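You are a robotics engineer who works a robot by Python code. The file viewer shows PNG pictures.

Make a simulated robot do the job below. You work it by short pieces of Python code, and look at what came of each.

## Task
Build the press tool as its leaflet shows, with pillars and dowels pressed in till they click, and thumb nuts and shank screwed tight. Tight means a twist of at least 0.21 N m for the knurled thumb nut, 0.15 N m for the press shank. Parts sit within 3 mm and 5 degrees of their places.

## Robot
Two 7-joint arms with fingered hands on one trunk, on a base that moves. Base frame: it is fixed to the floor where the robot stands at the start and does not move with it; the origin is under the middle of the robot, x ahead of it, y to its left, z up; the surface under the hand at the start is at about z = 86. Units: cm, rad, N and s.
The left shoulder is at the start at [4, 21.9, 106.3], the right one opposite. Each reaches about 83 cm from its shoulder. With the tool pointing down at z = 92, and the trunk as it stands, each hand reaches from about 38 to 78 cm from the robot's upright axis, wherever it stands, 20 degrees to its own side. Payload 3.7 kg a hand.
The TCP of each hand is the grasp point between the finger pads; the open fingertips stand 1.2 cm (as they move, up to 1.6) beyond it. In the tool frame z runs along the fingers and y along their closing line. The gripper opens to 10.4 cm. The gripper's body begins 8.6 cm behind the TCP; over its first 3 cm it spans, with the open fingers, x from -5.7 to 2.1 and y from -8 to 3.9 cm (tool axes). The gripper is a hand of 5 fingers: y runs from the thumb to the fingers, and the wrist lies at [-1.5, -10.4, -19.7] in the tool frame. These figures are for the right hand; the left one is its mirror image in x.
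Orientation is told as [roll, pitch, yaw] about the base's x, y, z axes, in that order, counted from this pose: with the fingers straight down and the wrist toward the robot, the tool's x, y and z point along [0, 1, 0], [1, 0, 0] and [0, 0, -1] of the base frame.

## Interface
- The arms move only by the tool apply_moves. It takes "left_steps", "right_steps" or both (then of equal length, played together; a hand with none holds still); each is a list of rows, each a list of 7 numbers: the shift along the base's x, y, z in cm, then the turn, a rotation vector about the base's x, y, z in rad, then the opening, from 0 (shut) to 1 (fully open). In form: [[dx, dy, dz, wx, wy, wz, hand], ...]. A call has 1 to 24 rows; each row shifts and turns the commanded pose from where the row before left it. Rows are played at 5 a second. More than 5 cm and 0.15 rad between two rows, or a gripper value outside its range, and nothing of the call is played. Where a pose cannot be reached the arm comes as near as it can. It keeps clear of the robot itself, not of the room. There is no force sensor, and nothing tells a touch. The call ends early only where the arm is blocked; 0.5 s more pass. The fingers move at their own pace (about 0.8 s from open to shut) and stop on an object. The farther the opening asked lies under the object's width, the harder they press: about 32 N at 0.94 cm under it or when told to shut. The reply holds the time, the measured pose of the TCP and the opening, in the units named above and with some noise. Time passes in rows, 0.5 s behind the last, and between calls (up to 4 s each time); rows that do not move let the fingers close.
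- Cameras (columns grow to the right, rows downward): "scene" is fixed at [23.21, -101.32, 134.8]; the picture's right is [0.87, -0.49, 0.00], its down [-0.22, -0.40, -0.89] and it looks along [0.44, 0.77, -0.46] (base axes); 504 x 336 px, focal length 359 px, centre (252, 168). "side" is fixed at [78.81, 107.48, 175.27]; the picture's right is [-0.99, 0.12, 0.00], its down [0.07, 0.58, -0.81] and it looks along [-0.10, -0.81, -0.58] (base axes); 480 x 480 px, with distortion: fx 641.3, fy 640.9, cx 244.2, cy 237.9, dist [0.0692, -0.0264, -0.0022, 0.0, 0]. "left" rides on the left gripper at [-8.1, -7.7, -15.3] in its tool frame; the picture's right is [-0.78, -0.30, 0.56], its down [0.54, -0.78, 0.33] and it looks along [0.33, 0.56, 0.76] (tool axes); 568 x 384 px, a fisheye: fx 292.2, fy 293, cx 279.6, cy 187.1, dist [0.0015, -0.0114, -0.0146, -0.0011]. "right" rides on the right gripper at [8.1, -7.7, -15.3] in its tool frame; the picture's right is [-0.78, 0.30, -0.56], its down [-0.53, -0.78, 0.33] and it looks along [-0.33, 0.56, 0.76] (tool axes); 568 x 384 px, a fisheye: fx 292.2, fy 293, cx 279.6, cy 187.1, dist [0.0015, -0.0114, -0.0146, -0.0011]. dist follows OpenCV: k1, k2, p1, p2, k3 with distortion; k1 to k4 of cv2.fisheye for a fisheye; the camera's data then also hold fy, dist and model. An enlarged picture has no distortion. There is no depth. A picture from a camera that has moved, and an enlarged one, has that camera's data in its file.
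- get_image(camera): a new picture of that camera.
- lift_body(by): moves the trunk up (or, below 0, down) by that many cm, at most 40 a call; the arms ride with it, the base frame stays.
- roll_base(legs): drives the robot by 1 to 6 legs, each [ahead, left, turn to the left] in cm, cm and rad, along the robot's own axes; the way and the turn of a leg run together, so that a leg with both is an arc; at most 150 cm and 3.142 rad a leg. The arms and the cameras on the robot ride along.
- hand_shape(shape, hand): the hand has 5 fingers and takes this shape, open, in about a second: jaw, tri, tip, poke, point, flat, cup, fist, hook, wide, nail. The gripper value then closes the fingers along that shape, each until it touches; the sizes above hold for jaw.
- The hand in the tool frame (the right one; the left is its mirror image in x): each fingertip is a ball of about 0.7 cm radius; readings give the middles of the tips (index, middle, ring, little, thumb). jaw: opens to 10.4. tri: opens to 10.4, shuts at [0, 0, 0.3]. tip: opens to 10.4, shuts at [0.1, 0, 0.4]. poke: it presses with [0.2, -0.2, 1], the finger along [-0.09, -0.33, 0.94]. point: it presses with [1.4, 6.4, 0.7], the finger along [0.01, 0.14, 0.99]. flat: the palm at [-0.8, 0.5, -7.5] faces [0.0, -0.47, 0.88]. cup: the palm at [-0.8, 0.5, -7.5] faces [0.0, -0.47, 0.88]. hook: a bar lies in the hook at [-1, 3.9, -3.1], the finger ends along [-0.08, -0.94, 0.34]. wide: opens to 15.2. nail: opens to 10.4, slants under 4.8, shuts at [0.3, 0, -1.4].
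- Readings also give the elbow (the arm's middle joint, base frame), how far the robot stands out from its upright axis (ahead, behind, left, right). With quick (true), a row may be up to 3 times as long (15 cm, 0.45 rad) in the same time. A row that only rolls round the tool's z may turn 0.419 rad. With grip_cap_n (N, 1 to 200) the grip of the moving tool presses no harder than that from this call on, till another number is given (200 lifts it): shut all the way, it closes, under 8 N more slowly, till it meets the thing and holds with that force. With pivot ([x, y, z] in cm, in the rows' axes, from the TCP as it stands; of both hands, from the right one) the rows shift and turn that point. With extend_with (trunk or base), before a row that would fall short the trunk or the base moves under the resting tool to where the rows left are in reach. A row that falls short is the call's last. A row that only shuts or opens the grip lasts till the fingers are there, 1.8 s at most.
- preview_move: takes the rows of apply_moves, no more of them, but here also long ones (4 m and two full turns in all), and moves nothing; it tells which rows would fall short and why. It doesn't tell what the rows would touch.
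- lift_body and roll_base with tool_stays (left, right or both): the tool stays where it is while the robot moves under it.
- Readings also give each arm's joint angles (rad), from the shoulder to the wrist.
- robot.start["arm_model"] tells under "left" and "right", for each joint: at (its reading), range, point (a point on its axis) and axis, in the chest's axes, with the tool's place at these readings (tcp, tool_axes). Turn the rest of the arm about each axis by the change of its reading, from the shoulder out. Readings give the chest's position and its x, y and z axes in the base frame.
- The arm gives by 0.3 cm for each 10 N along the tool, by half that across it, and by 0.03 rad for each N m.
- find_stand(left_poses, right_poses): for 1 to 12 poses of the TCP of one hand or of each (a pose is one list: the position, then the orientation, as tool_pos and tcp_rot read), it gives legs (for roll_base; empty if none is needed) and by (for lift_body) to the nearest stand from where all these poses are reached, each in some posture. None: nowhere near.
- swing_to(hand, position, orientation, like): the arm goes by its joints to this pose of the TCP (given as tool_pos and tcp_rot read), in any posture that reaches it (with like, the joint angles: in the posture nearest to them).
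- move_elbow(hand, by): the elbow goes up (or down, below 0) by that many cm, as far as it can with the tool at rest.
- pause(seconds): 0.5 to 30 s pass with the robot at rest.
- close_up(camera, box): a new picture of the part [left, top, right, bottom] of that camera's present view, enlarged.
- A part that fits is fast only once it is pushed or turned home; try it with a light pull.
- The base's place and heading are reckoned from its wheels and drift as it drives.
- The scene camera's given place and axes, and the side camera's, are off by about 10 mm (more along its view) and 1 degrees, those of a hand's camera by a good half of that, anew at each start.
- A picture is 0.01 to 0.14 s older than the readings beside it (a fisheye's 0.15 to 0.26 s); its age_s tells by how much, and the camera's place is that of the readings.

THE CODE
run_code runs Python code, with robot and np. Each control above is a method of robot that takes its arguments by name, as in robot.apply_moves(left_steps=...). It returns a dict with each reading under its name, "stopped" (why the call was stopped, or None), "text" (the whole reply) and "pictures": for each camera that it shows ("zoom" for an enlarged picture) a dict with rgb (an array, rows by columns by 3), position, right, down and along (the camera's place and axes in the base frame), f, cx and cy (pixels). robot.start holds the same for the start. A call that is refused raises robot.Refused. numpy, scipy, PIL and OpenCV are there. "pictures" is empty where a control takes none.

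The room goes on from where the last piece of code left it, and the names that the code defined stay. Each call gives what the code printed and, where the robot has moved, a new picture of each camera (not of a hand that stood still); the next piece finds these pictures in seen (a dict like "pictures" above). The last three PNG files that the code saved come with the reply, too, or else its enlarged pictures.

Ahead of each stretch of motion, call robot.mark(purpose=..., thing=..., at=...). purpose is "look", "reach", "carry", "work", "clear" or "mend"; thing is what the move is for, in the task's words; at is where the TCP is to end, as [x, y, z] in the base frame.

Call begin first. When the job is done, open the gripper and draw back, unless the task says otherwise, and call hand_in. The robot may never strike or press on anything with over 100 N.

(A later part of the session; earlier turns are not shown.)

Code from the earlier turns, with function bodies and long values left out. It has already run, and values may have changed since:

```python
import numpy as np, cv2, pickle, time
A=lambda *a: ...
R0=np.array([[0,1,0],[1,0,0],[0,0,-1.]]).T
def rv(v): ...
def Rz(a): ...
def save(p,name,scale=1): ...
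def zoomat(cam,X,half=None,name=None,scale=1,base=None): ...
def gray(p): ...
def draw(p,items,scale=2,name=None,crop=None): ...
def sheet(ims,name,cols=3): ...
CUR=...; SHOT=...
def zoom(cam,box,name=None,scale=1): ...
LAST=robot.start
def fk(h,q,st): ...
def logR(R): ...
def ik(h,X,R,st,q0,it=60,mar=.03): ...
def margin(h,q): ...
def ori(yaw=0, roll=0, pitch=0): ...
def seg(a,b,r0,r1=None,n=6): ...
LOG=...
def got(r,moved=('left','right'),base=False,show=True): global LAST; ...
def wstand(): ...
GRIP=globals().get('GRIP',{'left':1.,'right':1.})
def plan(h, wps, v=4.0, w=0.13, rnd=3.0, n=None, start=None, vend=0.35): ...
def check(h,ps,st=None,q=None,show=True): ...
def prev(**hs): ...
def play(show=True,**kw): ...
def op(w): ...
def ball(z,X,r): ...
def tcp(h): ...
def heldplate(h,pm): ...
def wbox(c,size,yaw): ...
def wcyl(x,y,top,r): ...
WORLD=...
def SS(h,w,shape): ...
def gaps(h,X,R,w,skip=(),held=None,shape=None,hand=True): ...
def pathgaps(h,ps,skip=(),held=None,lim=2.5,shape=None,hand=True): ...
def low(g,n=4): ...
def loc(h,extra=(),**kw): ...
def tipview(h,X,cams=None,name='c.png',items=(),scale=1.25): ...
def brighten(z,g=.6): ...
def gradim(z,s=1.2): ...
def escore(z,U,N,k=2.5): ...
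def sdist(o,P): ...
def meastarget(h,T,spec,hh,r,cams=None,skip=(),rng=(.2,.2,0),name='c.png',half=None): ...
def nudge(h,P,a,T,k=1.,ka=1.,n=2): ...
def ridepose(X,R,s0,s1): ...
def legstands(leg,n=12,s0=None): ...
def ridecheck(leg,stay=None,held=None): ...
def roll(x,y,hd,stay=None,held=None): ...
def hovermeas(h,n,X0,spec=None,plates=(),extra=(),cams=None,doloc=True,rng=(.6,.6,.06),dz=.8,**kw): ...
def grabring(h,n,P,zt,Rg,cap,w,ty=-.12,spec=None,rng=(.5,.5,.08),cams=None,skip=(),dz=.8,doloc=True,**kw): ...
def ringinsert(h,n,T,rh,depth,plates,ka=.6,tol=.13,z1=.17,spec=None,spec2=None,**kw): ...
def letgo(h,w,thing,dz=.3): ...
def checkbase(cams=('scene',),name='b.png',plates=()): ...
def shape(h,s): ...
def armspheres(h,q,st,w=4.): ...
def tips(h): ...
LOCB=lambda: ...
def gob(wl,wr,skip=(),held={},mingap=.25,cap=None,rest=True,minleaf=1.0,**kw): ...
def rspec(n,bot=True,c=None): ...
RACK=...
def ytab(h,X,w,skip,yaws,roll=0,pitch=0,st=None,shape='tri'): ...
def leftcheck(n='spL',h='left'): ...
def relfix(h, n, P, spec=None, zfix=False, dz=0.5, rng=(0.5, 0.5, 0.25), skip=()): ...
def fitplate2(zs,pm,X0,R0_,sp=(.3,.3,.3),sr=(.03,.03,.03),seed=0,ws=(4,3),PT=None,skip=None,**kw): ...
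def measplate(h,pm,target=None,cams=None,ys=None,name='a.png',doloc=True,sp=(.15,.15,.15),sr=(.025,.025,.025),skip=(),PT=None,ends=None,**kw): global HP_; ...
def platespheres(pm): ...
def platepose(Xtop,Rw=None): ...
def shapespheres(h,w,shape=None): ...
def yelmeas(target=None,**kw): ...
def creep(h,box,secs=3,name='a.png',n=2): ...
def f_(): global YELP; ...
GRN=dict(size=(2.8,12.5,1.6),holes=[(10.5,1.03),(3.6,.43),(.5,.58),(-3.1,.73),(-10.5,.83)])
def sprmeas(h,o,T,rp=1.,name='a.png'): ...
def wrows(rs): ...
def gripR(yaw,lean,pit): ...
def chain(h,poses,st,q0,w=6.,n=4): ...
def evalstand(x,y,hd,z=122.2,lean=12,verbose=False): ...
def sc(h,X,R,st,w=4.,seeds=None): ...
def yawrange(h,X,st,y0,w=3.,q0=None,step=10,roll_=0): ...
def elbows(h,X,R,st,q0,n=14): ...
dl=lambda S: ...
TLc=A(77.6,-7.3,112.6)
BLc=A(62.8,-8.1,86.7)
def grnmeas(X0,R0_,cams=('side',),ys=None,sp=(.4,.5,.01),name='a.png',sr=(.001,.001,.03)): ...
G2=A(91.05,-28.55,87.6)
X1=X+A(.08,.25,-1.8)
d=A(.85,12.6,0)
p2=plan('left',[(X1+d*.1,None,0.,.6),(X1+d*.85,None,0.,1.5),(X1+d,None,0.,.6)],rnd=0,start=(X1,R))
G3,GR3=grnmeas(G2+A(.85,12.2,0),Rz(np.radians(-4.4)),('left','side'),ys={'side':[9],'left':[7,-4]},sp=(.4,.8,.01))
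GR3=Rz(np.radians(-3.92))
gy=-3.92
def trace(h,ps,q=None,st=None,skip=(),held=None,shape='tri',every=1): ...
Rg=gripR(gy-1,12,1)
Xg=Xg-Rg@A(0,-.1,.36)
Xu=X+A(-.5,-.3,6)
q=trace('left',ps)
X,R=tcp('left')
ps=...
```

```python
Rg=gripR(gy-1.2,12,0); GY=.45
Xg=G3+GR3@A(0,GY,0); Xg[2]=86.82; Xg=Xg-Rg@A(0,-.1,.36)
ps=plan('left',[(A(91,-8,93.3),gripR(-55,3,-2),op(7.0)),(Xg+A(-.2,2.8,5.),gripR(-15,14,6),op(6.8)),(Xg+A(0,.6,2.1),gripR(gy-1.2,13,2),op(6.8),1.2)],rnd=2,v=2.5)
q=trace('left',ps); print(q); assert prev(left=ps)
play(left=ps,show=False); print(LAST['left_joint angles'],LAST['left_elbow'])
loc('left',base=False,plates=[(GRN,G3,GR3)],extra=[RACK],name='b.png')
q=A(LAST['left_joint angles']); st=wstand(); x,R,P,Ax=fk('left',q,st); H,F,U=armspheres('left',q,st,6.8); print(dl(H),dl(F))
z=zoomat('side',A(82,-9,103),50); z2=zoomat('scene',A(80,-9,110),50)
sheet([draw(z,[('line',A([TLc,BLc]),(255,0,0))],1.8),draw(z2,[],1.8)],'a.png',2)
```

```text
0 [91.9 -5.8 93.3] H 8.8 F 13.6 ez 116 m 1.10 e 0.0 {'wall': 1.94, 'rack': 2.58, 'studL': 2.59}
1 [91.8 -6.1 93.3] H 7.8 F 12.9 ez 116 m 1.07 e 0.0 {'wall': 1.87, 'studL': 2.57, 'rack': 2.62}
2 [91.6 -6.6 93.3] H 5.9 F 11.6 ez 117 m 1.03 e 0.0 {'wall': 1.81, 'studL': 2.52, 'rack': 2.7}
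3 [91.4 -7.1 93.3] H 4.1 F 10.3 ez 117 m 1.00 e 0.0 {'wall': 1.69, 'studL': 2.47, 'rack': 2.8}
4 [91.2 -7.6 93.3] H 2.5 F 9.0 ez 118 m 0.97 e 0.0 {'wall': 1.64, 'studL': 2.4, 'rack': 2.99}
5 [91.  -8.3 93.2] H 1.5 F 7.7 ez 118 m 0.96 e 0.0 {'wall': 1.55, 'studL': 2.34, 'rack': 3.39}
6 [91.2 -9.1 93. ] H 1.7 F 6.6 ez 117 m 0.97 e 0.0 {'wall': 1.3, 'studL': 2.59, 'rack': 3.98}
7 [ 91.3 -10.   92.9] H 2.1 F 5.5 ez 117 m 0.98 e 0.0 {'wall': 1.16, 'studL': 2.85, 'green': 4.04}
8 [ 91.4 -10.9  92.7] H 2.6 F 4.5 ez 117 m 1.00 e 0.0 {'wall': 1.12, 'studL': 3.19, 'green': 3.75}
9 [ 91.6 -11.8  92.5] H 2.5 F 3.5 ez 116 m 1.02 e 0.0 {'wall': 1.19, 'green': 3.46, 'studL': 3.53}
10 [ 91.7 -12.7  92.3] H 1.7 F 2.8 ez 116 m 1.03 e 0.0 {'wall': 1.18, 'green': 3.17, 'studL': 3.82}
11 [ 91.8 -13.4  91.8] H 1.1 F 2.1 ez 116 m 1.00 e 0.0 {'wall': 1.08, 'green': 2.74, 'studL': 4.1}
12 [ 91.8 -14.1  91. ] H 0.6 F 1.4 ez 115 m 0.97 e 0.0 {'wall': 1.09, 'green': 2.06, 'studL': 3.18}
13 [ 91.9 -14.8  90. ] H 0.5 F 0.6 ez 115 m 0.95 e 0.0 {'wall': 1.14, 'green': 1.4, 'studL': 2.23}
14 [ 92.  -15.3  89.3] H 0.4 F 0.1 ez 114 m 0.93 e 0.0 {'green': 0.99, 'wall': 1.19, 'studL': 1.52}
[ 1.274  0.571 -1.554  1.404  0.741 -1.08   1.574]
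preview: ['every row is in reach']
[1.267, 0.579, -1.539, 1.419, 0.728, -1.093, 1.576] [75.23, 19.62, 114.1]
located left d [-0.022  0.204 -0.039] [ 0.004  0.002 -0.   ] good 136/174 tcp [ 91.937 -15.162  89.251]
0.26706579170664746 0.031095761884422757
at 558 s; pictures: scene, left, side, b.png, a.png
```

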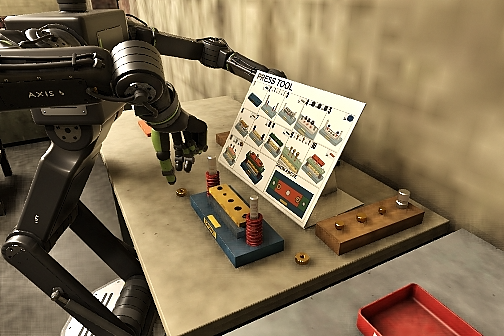

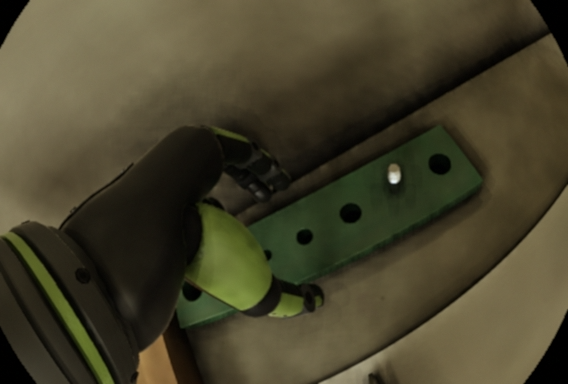

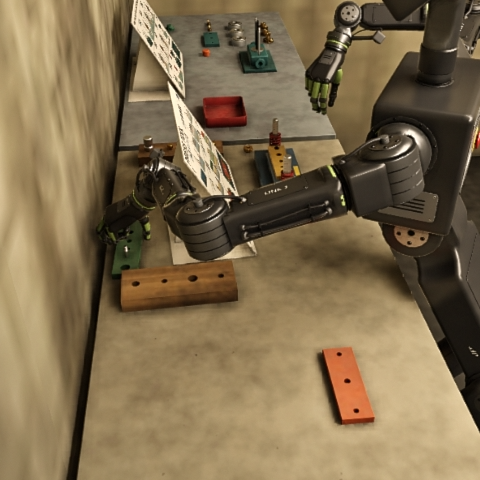

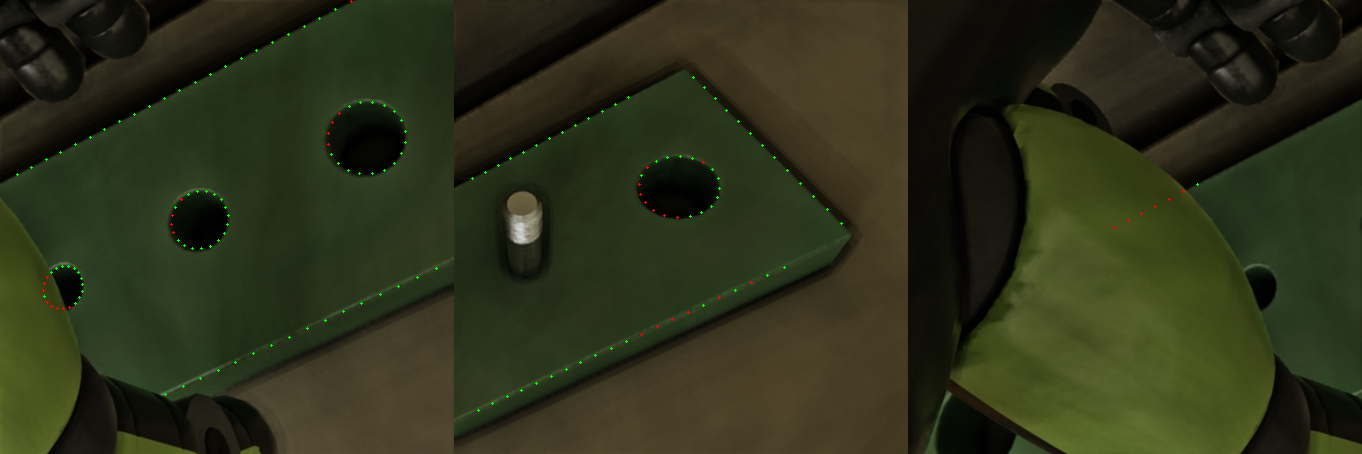

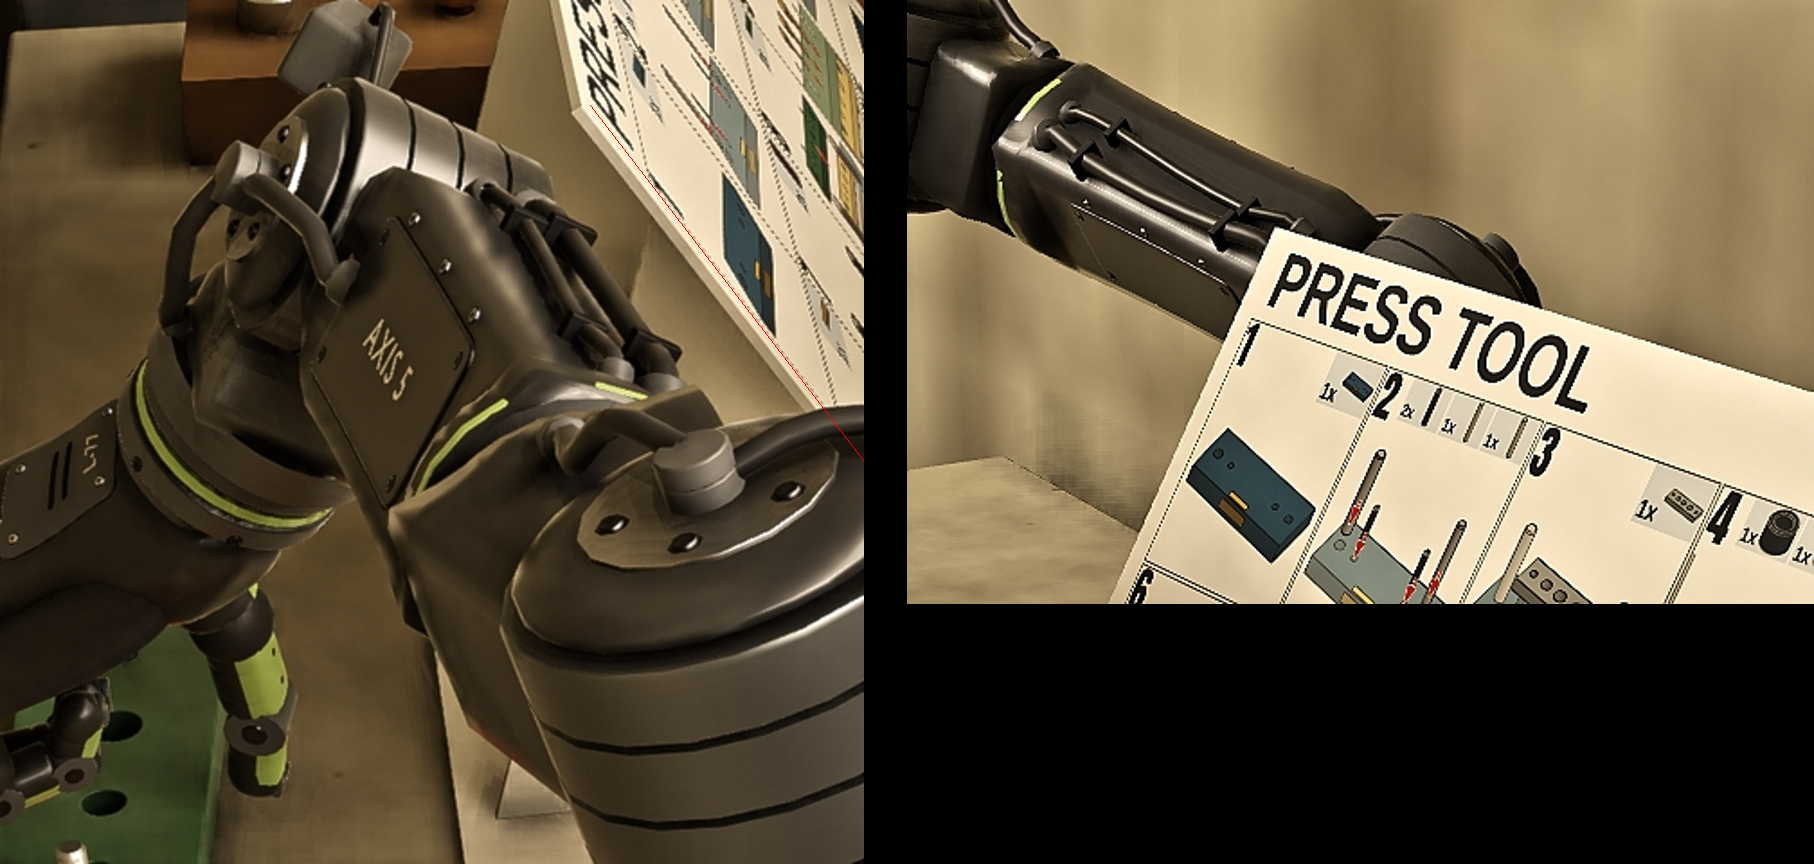

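```python
ps=plan('left',[(Xg,Rg,op(6.8),.8)],rnd=0); q=trace('left',ps); sh=SHOT[CUR['left']].copy()
play(left=ps,show=False); SHOT[CUR['left']]=sh
loc('left',base=False,plates=[(GRN,G3,GR3)],extra=[RACK],name=None)
print(((tips('left')-G3)@GR3))
tipview('left',G3,cams=('left','side'),items=[('loop',A([(G3+GR3@A(sx*2.77,sy*4,0)) for sx,sy in((1,1),(1,-1),(-1,-1),(-1,1))]),(255,0,0))],scale=1.7)
```

```text
0 [ 91.9 -15.2  89.3] H 0.4 F 0.1 ez 114 m 0.91 e 0.0 {'green': 0.96, 'wall': 1.23, 'studL': 1.51}
1 [ 91.9 -15.4  88.5] H 0.6 F 0.2 ez 114 m 0.92 e 0.0 {'green': 0.73, 'studL': 0.89, 'bench': 1.2}
2 [ 92.  -15.7  87.8] H 0.8 F 0.3 ez 113 m 0.93 e 0.0 {'studL': 0.4, 'bench': 0.53, 'green': 0.56}
3 [ 92.  -15.9  87.2] H 1.0 F 0.4 ez 113 m 0.94 e 0.0 {'bench': -0.08, 'studL': 0.25, 'green': 0.53}
located left d [-0.008  0.309 -0.078] [ 0.003  0.004 -0.003] good 128/171 tcp [ 91.945 -16.008  87.364]
[[ 4.27  -0.509 -0.482]
 [ 4.184  1.206 -0.698]
 [-4.153  0.475 -0.553]]
at 559 s; pictures: scene, left, side, c.png
```

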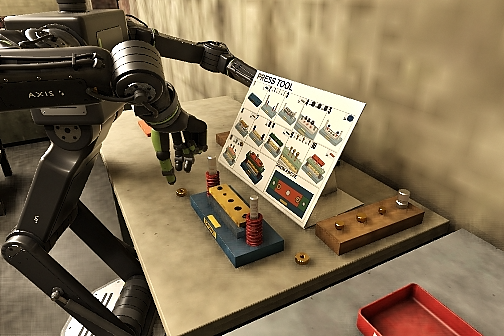

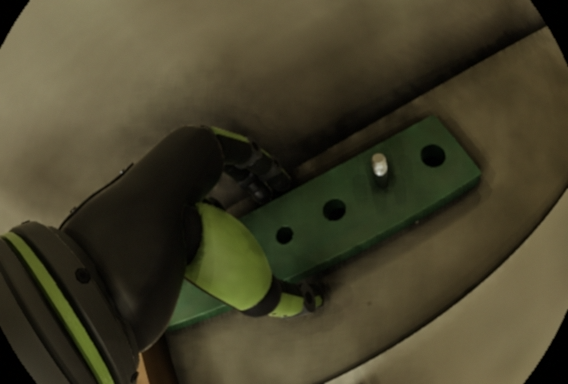

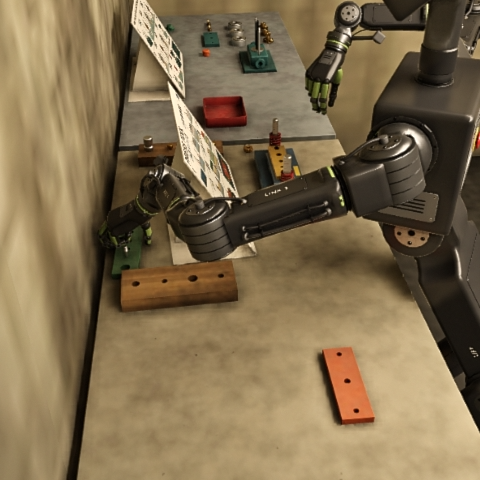

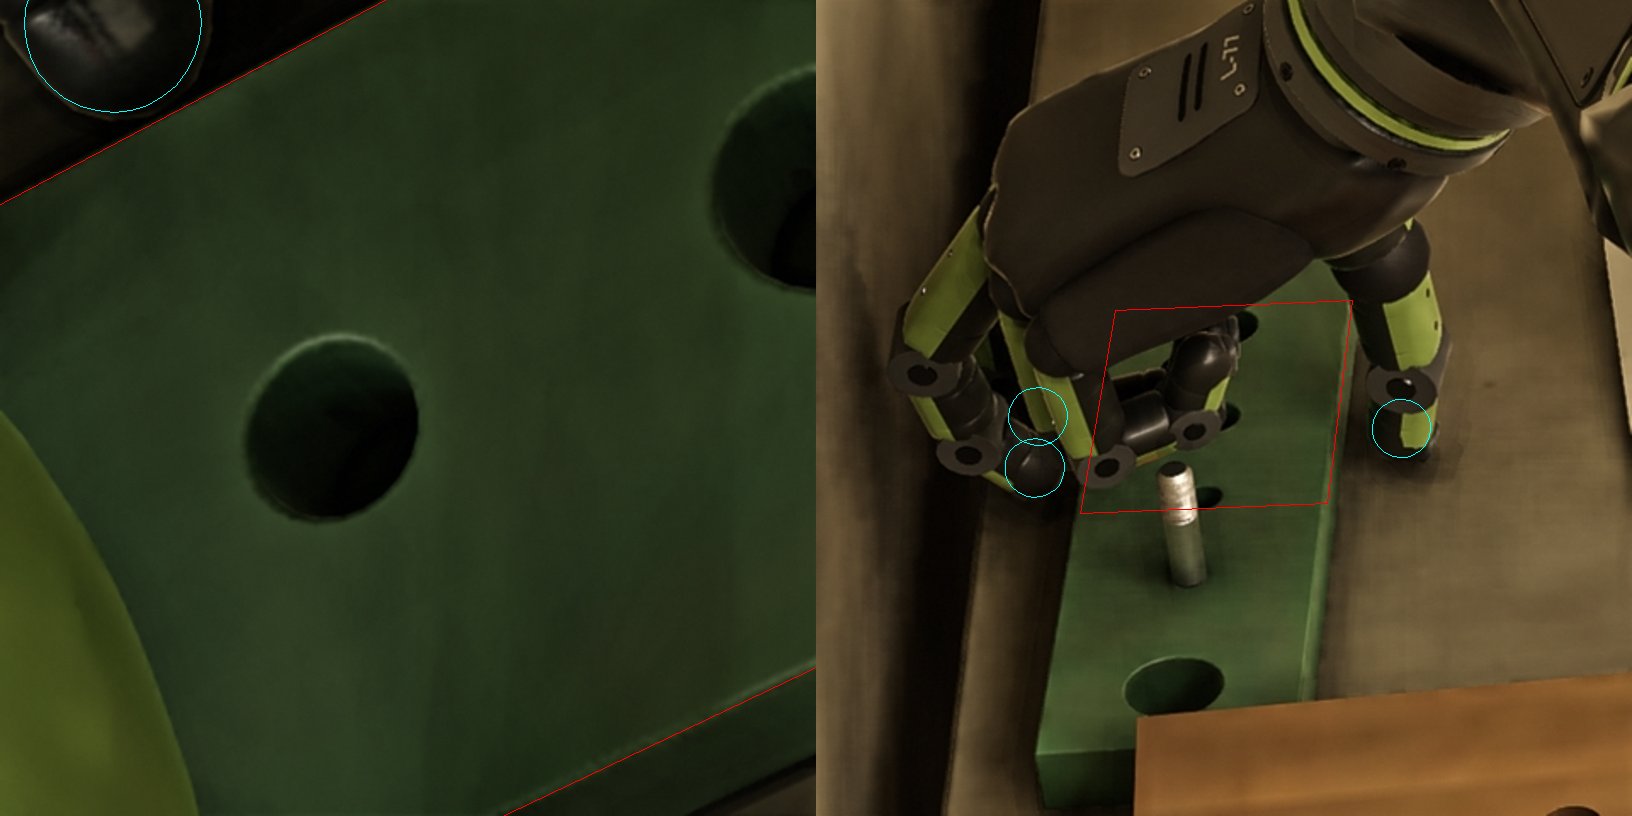

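```python
print(LAST['t'],LAST['left_shape'],GRIP,tcp('left')[0])
sh=SHOT[CUR['left']].copy()
play(left=wrows([[0,0,-.27,0,0,0,op(6.8)],[0,0,0,0,0,0,op(6.8)],[0,0,0,0,0,0,0.]]),grip_cap_n=28,show=False,hold=1); SHOT[CUR['left']]=sh
print(LAST['left_grip_width'],LAST['left_fingertips'])
G4,GR4=grnmeas(G3,GR3,('side',),ys={'side':[9]},sp=(.3,.2,.02),name='b.png')
loc('left',base=False,plates=[(GRN,G4,GR4)],extra=[RACK],name='c.png')
print(((tips('left')-G4)@GR4))
```

```text
559.1 tri {'left': 0.6601941747572815, 'right': 0.3106796116504854} [ 91.945 -16.008  87.364]
4.45 [[-0.93, 3.15, 0.37], [0.77, 3.29, 0.37], [2.53, -0.58, -6.49], [3.61, -0.67, -6.87], [-0.01, -3.24, 0.32]]
fit [ 0.131 -0.017 -0.014 -0.001  0.     0.002] ['side 136/165']
green [ 91.957 -16.476  87.586] [-0.048  0.006 -3.822]
located left d [ 0.1    0.144 -0.164] [0.001 0.004 0.   ] good 128/166 tcp [ 92.124 -16.076  87.274]
[[ 3.272 -0.633 -0.455]
 [ 3.445  1.026 -0.813]
 [-3.099  0.391 -0.644]]
at 562 s; pictures: scene, left, side, b.png, c.png
```

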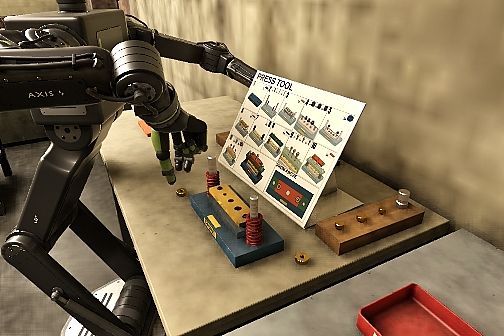

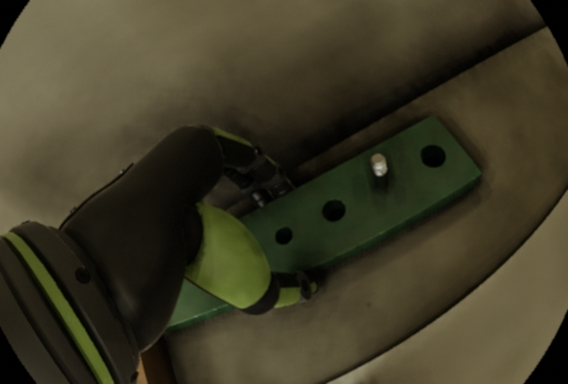

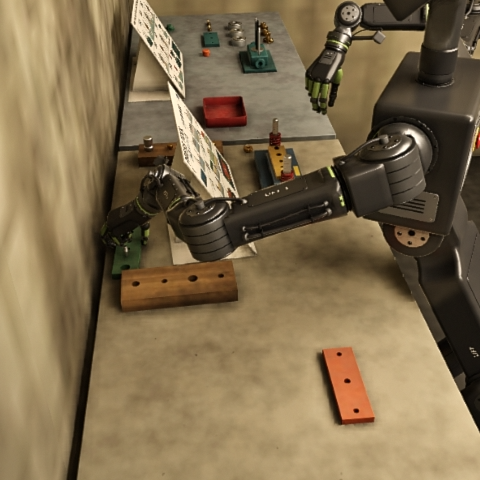

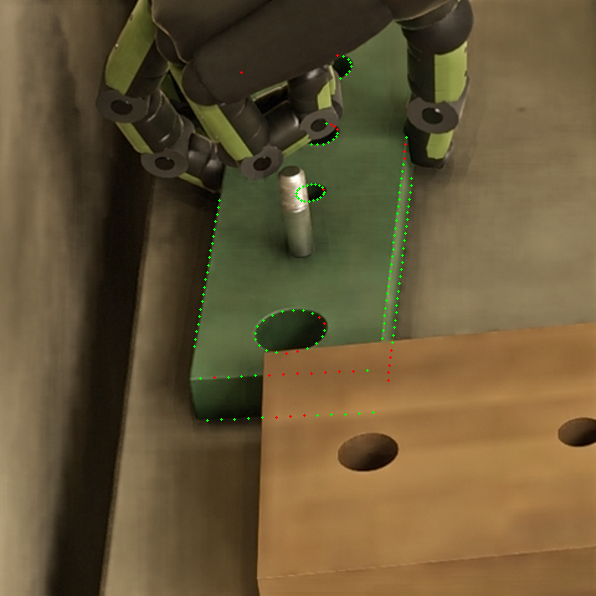

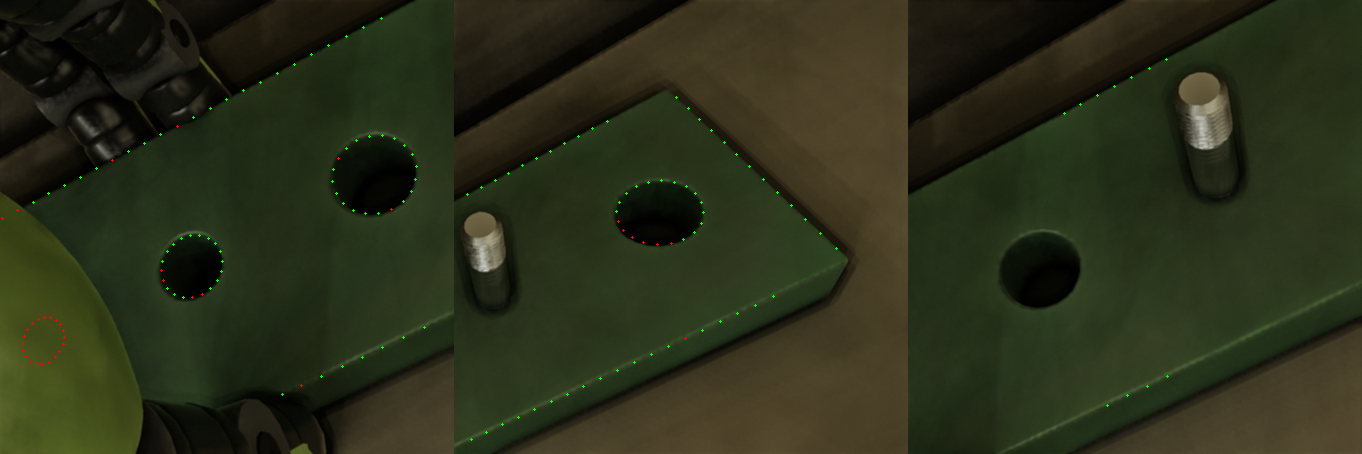

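```python
G4[2]=87.6; X,R=tcp('left'); HP_=dict(p=(G4-X)@R,R=R.T@Rz(np.radians(-3.85))); HP0=dict(HP_); print(HP_['p'],logR(R0@HP_['R']))
for k in('green','studL','studR'): WORLD.pop(k,None)
robot.mark(purpose='carry',thing='green punch holder plate',at=[51.9,-40.2,96.1])
Xp,Rp=heldplate('left',GRN)
ps=plan('left',[(X+A(0,0,1.2),rv(np.radians(2)*GR3[:,1])@R,None,.4)],rnd=0); trace('left',ps,held=platespheres(GRN))
play(left=ps,show=False); print(LAST['left_grip_width'],LAST['left_fingertips'])
Xp,Rp=measplate('left',GRN,cams=('left',),ys={'left':[-1,-9]},doloc=False,sp=(.1,.1,.15),sr=(.03,.02,.02))
z=zoomat('side',Xp+A(0,8,0)); save(z,'b.png',1.5)
```

```text
[-0.473 -0.13  -0.232] [0.214 0.005 0.018]
0 [ 92.1 -16.1  87.3] H 1.0 F 0.4 ez 113 m 0.93 e 0.0 {'bench': -0.0, 'rack': 0.76, 'wall': 2.84}
1 [ 92.1 -16.1  87.6] H 1.0 F 0.3 ez 113 m 0.93 e 0.0 {'bench': 0.28, 'rack': 0.76, 'wall': 2.76}
2 [ 92.1 -16.1  87.9] H 0.9 F 0.2 ez 113 m 0.93 e 0.0 {'bench': 0.56, 'rack': 0.76, 'wall': 2.68}
3 [ 92.1 -16.1  88.2] H 0.8 F 0.2 ez 113 m 0.93 e 0.0 {'rack': 0.76, 'bench': 0.83, 'wall': 2.6}
4 [ 92.1 -16.1  88.5] H 0.8 F 0.1 ez 113 m 0.92 e 0.0 {'rack': 0.76, 'bench': 1.11, 'wall': 2.52}
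4.37 [[-0.93, 3.15, 0.37], [0.77, 3.29, 0.37], [2.58, -0.49, -6.58], [3.66, -0.62, -7.0], [-0.01, -3.33, 0.39]]
fit [ 0.041  0.059 -0.203 -0.015 -0.021 -0.018] ['left 77/94', 'left 72/87']
held [-0.371 -0.088 -0.046] [ 0.201 -0.015 -0.002] plate [ 91.739 -16.741  87.677] rot [-0.006  0.013 -0.082]
at 564 s; pictures: scene, side, a.png, b.png
```

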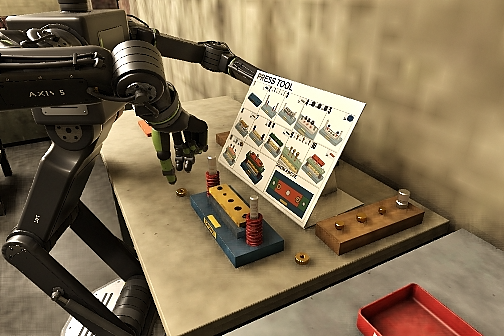

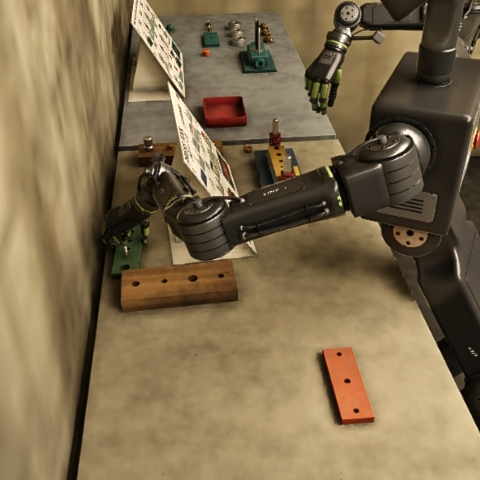

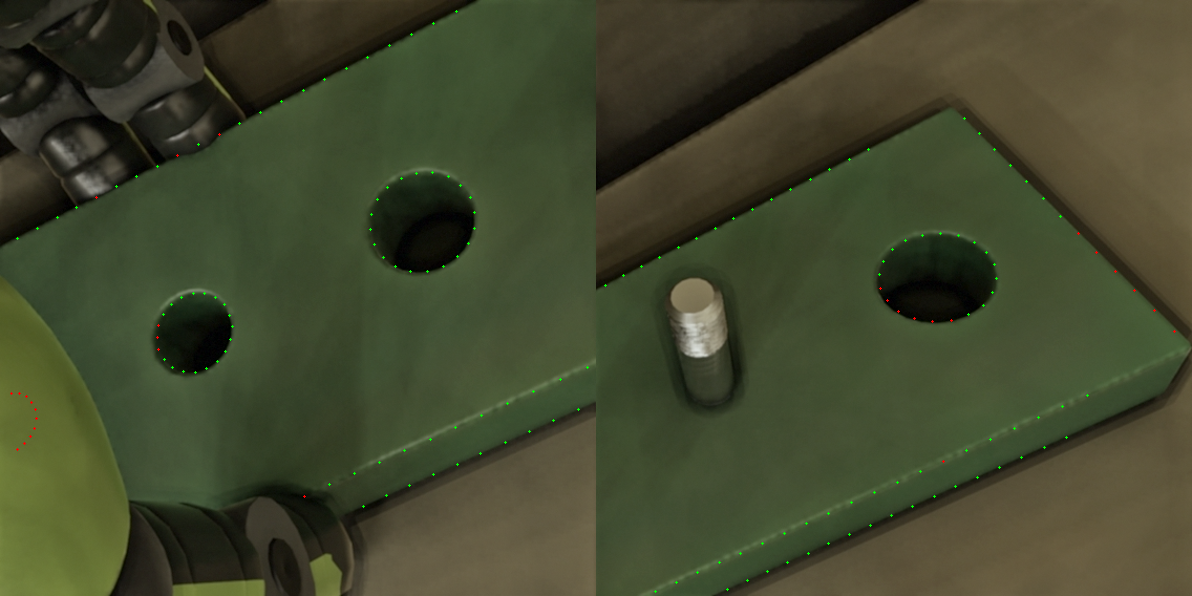

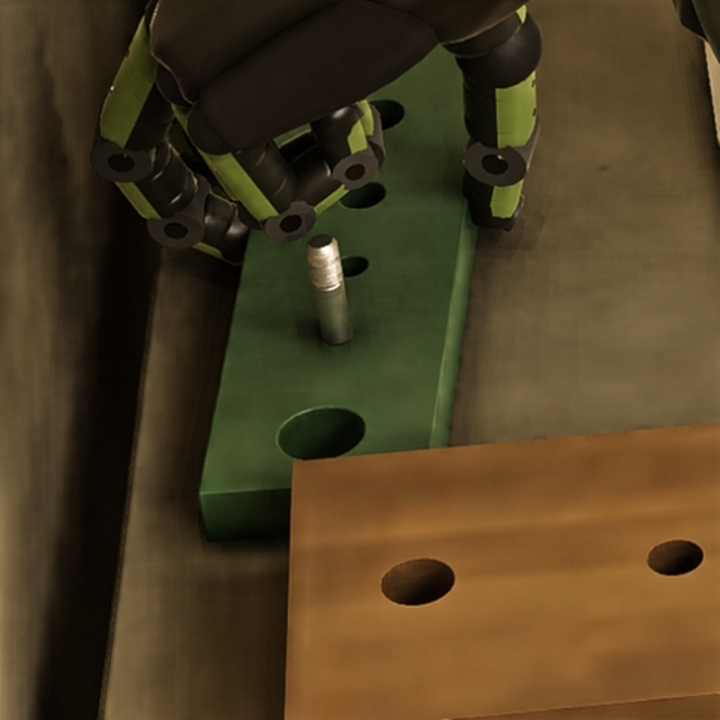

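```python
for L in LOG[-9:]: print(L['t'],L['left_tool_pos'],L['left_tcp_rot'],L['left_grip_width'],L['chest position'],L.get('stopped'))
print(tcp('left')[0])
G5,GR5=grnmeas(Xp,Rp,('side',),ys={'side':[9]},sp=(.3,.1,.3),sr=(.02,.02,.02),name='b.png')
for L in LOG:
    if 4.2<L['right_grip_width']<4.7 and L['right_tool_pos'][2]<94 and 100<L['t']<260: print('R',L['t'],L['right_tool_pos'],L['right_grip_width'])
for L in LOG:
    if 4.2<L['left_grip_width']<4.7 and L['left_tool_pos'][2]<99 and L['t']<260: print('L',L['t'],L['left_tool_pos'],L['left_grip_width'])
```

```text
553.9 [92.31, -5.21, 93.42] [0.084, -0.104, -1.482] 9.95 [30.43, 2.38, 122.27] None
557.2 [92.31, -14.86, 89.3] [-0.223, 0.029, -0.084] 7.09 [30.46, 2.3, 122.19] None
557.7 [92.33, -14.88, 89.28] [-0.223, 0.031, -0.085] 7.09 [30.46, 2.31, 122.19] None
558.6 [92.3, -15.58, 87.41] [-0.214, -0.004, -0.084] 7.06 [30.27, 2.34, 122.07] None
559.1 [92.32, -15.58, 87.39] [-0.215, -0.007, -0.083] 7.05 [30.27, 2.35, 122.07] None
561.5 [92.25, -15.81, 87.31] [-0.215, -0.011, -0.083] 4.45 [30.24, 2.34, 122.07] None
562.0 [92.25, -15.77, 87.29] [-0.215, -0.01, -0.082] 4.45 [30.24, 2.35, 122.07] None
563.2 [92.22, -15.56, 87.49] [-0.206, 0.025, -0.081] 4.33 [30.56, 2.13, 122.06] None
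563.7 [92.22, -15.58, 87.52] [-0.207, 0.027, -0.08] 4.37 [30.56, 2.12, 122.07] None
[ 91.852 -16.396  87.553]
fit [ 0.159 -0.147 -0.33   0.003  0.015 -0.002] ['side 148/174']
green [ 91.897 -16.888  87.347] [-0.223  1.604 -4.827]
R 144.5 [55.55, -10.0, 92.61] 4.42
R 145.0 [55.63, -9.94, 92.58] 4.42
R 152.4 [52.31, -40.53, 90.44] 4.37
R 152.9 [52.31, -40.54, 90.44] 4.37
at 564 s; pictures: b.png
```

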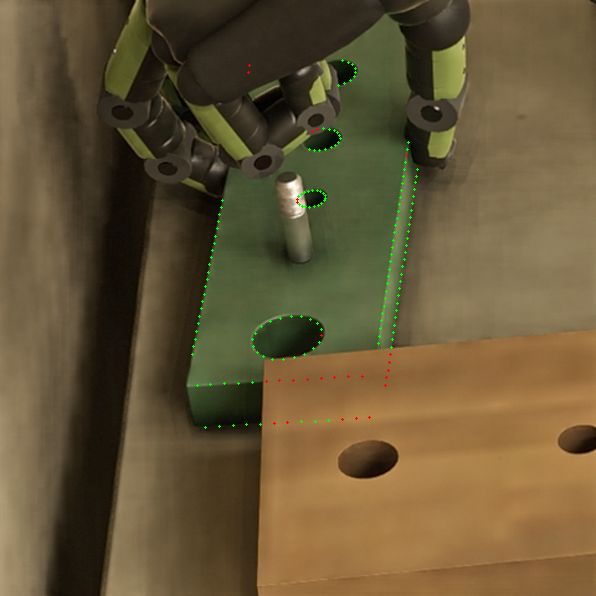

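```python
def realarm(h,q,st):
    x,R,P,Ax=fk(h,q,st); a=Ax[4]*np.sign((P[3]-P[5])@Ax[4]); s=Ax[5]; u=np.cross(a,s); u*=-np.sign(u@(P[6]-P[5]))
    F=seg(P[5],P[5]+a*17,3.35,n=18); C=np.vstack([seg(P[5]+a*3.5+u*3.2+s*k,P[5]+a*16+u*3.2+s*k,.9,n=14) for k in(-1,1)])
    an=np.linspace(0,2*np.pi,16,endpoint=False)[:,None]; W=np.vstack([np.hstack([P[5]+s*k+2.7*(np.cos(an)*a+np.sin(an)*u),np.full((16,1),.75)]) for k in np.linspace(-3,3,5)])
    E=seg(P[5]+a*20,P[3],5.,5.8,n=6)
    return F,C,W,E
q=A(LAST['left_joint angles']); st=wstand(); print('now',[round(dl(S),2) for S in realarm('left',q,st)])
print('hover',[round(dl(S),2) for S in realarm('left',A(1.267,0.579,-1.539,1.419,0.728,-1.093,1.576),st)])
z=zoomat('side',A(84,-9,103),50); F,C,W,E=realarm('left',q,st)
i1=draw(z,[('loop',ball(z,s[:3],s[3])) for s in np.vstack([F[::4],C[::4],W[::3]])],1.9)
X,R=tcp('left'); z2=zoomat('side',X+A(2,0,3)); S=SS('left',5.1,'tri')
i2=draw(z2,[('loop',ball(z2,X+R@s[:3],s[3])) for s in S[:22]]+[('line',A([(99.35+.026*y,y,92) for y in(-22,-10)]),(255,0,0))],1.9); sheet([i1,i2],'a.png',2)
Gn=A(91.9,-16.45,87.6)
for dx,yw in((0,-4.5),(.5,-6.5)):
  for lean in(12,8,6,4,0):
    R=gripR(yw,lean,0); Xg=Gn+A(dx,0,-.8)-R@A(0,-.05,.36); qq,e=ik('left',Xg,R,st,q); g=gaps('left',Xg,R,6.3,('bench',),shape='tri')
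    lo=elbows('left',Xg,R,st,qq); bq=max(lo,key=lambda q:min(dl(S) for S in realarm('left',q,st)))
    print(dx,yw,lean,[round(dl(S),2) for S in realarm('left',qq,st)],'best elbow',round(fk('left',bq,st)[2][3][2]),[round(dl(S),2) for S in realarm('left',bq,st)],low(g,2))
```

```text
now [np.float64(2.26), np.float64(1.39), np.float64(1.94), np.float64(11.7)]
hover [np.float64(2.02), np.float64(1.23), np.float64(1.41), np.float64(12.88)]
0 -4.5 12 [np.float64(2.23), np.float64(1.33), np.float64(1.97), np.float64(11.54)] best elbow 106 [np.float64(2.34), np.float64(1.52), np.float64(1.91), np.float64(11.71)] {'wall': 1.47, 'foot': 4.26}
0 -4.5 8 [np.float64(1.65), np.float64(0.75), np.float64(1.66), np.float64(10.17)] best elbow 107 [np.float64(1.82), np.float64(0.96), np.float64(1.62), np.float64(10.39)] {'wall': 1.48, 'leaf': 4.13}
0 -4.5 6 [np.float64(1.35), np.float64(0.47), np.float64(1.51), np.float64(9.47)] best elbow 107 [np.float64(1.55), np.float64(0.75), np.float64(1.49), np.float64(9.71)] {'wall': 1.49, 'leaf': 4.0}
0 -4.5 4 [np.float64(1.07), np.float64(0.27), np.float64(1.38), np.float64(8.77)] best elbow 107 [np.float64(1.32), np.float64(0.47), np.float64(1.36), np.float64(9.03)] {'wall': 1.49, 'leaf': 3.88}
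0 -4.5 0 [np.float64(0.52), np.float64(-0.34), np.float64(1.16), np.float64(7.33)] best elbow 108 [np.float64(0.83), np.float64(0.02), np.float64(1.17), np.float64(7.64)] {'wall': 1.51, 'leaf': 3.61}
0.5 -6.5 12 [np.float64(2.82), np.float64(1.93), np.float64(2.59), np.float64(11.78)] best elbow 107 [np.float64(2.94), np.float64(2.14), np.float64(2.53), np.float64(11.94)] {'wall': 0.91, 'leaf': 4.73}
0.5 -6.5 8 [np.float64(2.19), np.float64(1.29), np.float64(2.24), np.float64(10.43)] best elbow 107 [np.float64(2.35), np.float64(1.51), np.float64(2.19), np.float64(10.64)] {'wall': 0.94, 'leaf': 4.45}
0.5 -6.5 6 [np.float64(1.86), np.float64(0.99), np.float64(2.08), np.float64(9.73)] best elbow 107 [np.float64(2.07), np.float64(1.26), np.float64(2.04), np.float64(9.97)] {'wall': 0.95, 'leaf': 4.31}
0.5 -6.5 4 [np.float64(1.56), np.float64(0.73), np.float64(1.93), np.float64(9.03)] best elbow 107 [np.float64(1.81), np.float64(0.95), np.float64(1.91), np.float64(9.29)] {'wall': 0.96, 'leaf': 4.16}
0.5 -6.5 0 [np.float64(0.96), np.float64(0.09), np.float64(1.66), np.float64(7.6)] best elbow 108 [np.float64(1.27), np.float64(0.48), np.float64(1.67), np.float64(7.92)] {'wall': 0.98, 'leaf': 3.86}
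at 564 s; pictures: a.png
```

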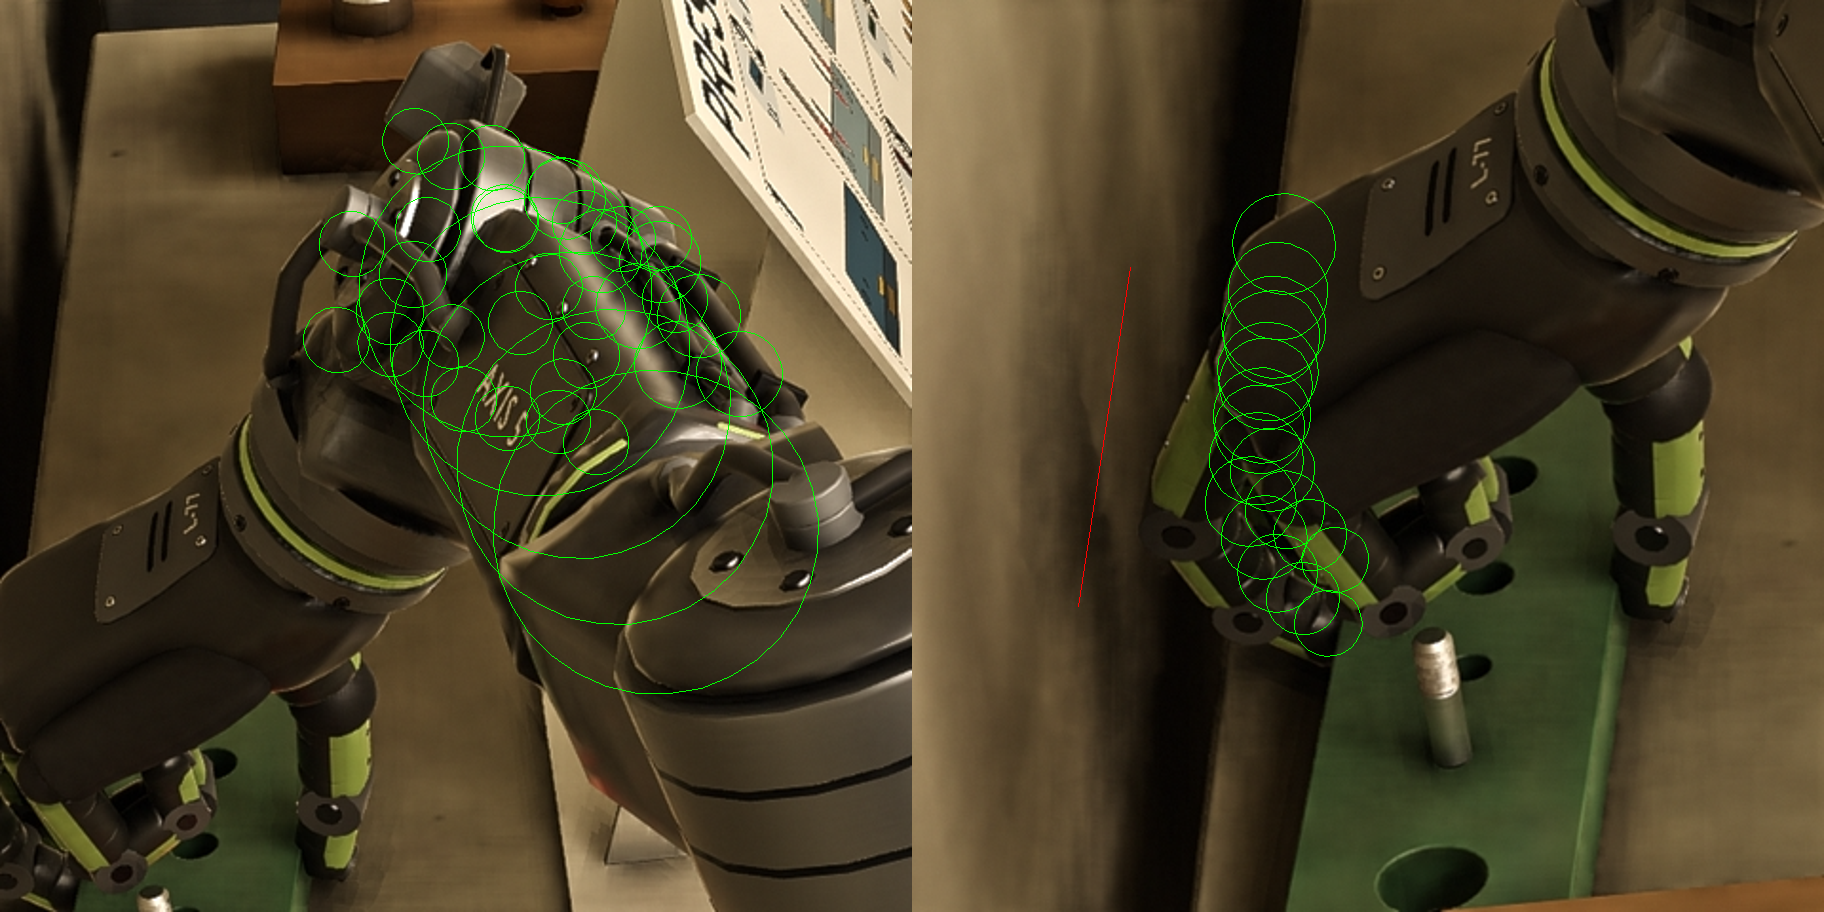

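```python
def snapL(): return [zoom('left',b) for b in([240,150,360,270],[360,100,480,220])]+[zoom('side',[95,205,175,285])]
def flow(a,b,boxes):
    out=[]
    for (i,x0,y0,x1,y1) in boxes:
        A_=gray(a[i])[y0:y1,x0:x1].astype(np.float32); B_=gray(b[i])[y0:y1,x0:x1].astype(np.float32); W=np.eye(2,3,dtype=np.float32)
        try: cc,W=cv2.findTransformECC(A_,B_,W,cv2.MOTION_TRANSLATION,(cv2.TERM_CRITERIA_EPS|cv2.TERM_CRITERIA_COUNT,100,1e-5),None,3); out.append(np.round(W[:,2],2))
        except Exception as e: out.append(None)
    return out
s0=snapL(); sh=SHOT.get(CUR['left'],np.zeros(6)).copy()
got(robot.pause(seconds=6),show=False); s1=snapL(); print(LAST['t'],LAST['left_tool_pos'],LAST['left_grip_width'],LAST['left_fingertips'])
sheet(s0+s1,'a.png',3)
print(flow(s0,s1,[(0,150,330,290,470),(0,380,210,520,350),(0,60,60,260,200),(1,270,180,420,330),(1,40,230,150,400),(2,180,240,300,310)]))
```

```text
569.7 [92.21, -15.83, 87.55] 4.29 [[-0.71, 3.11, 0.41], [0.94, 3.24, 0.35], [2.45, -0.37, -6.57], [3.7, -0.52, -7.07], [0.05, -3.28, 0.3]]
[array([0.88, 2.06], dtype=float32), array([-0.65, -0.38], dtype=float32), array([-5.77,  4.48], dtype=float32), array([-7.95, -2.14], dtype=float32), array([-2.  , -2.09], dtype=float32), array([ 0.77, -1.6 ], dtype=float32)]
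at 570 s; pictures: scene, side, a.png
```

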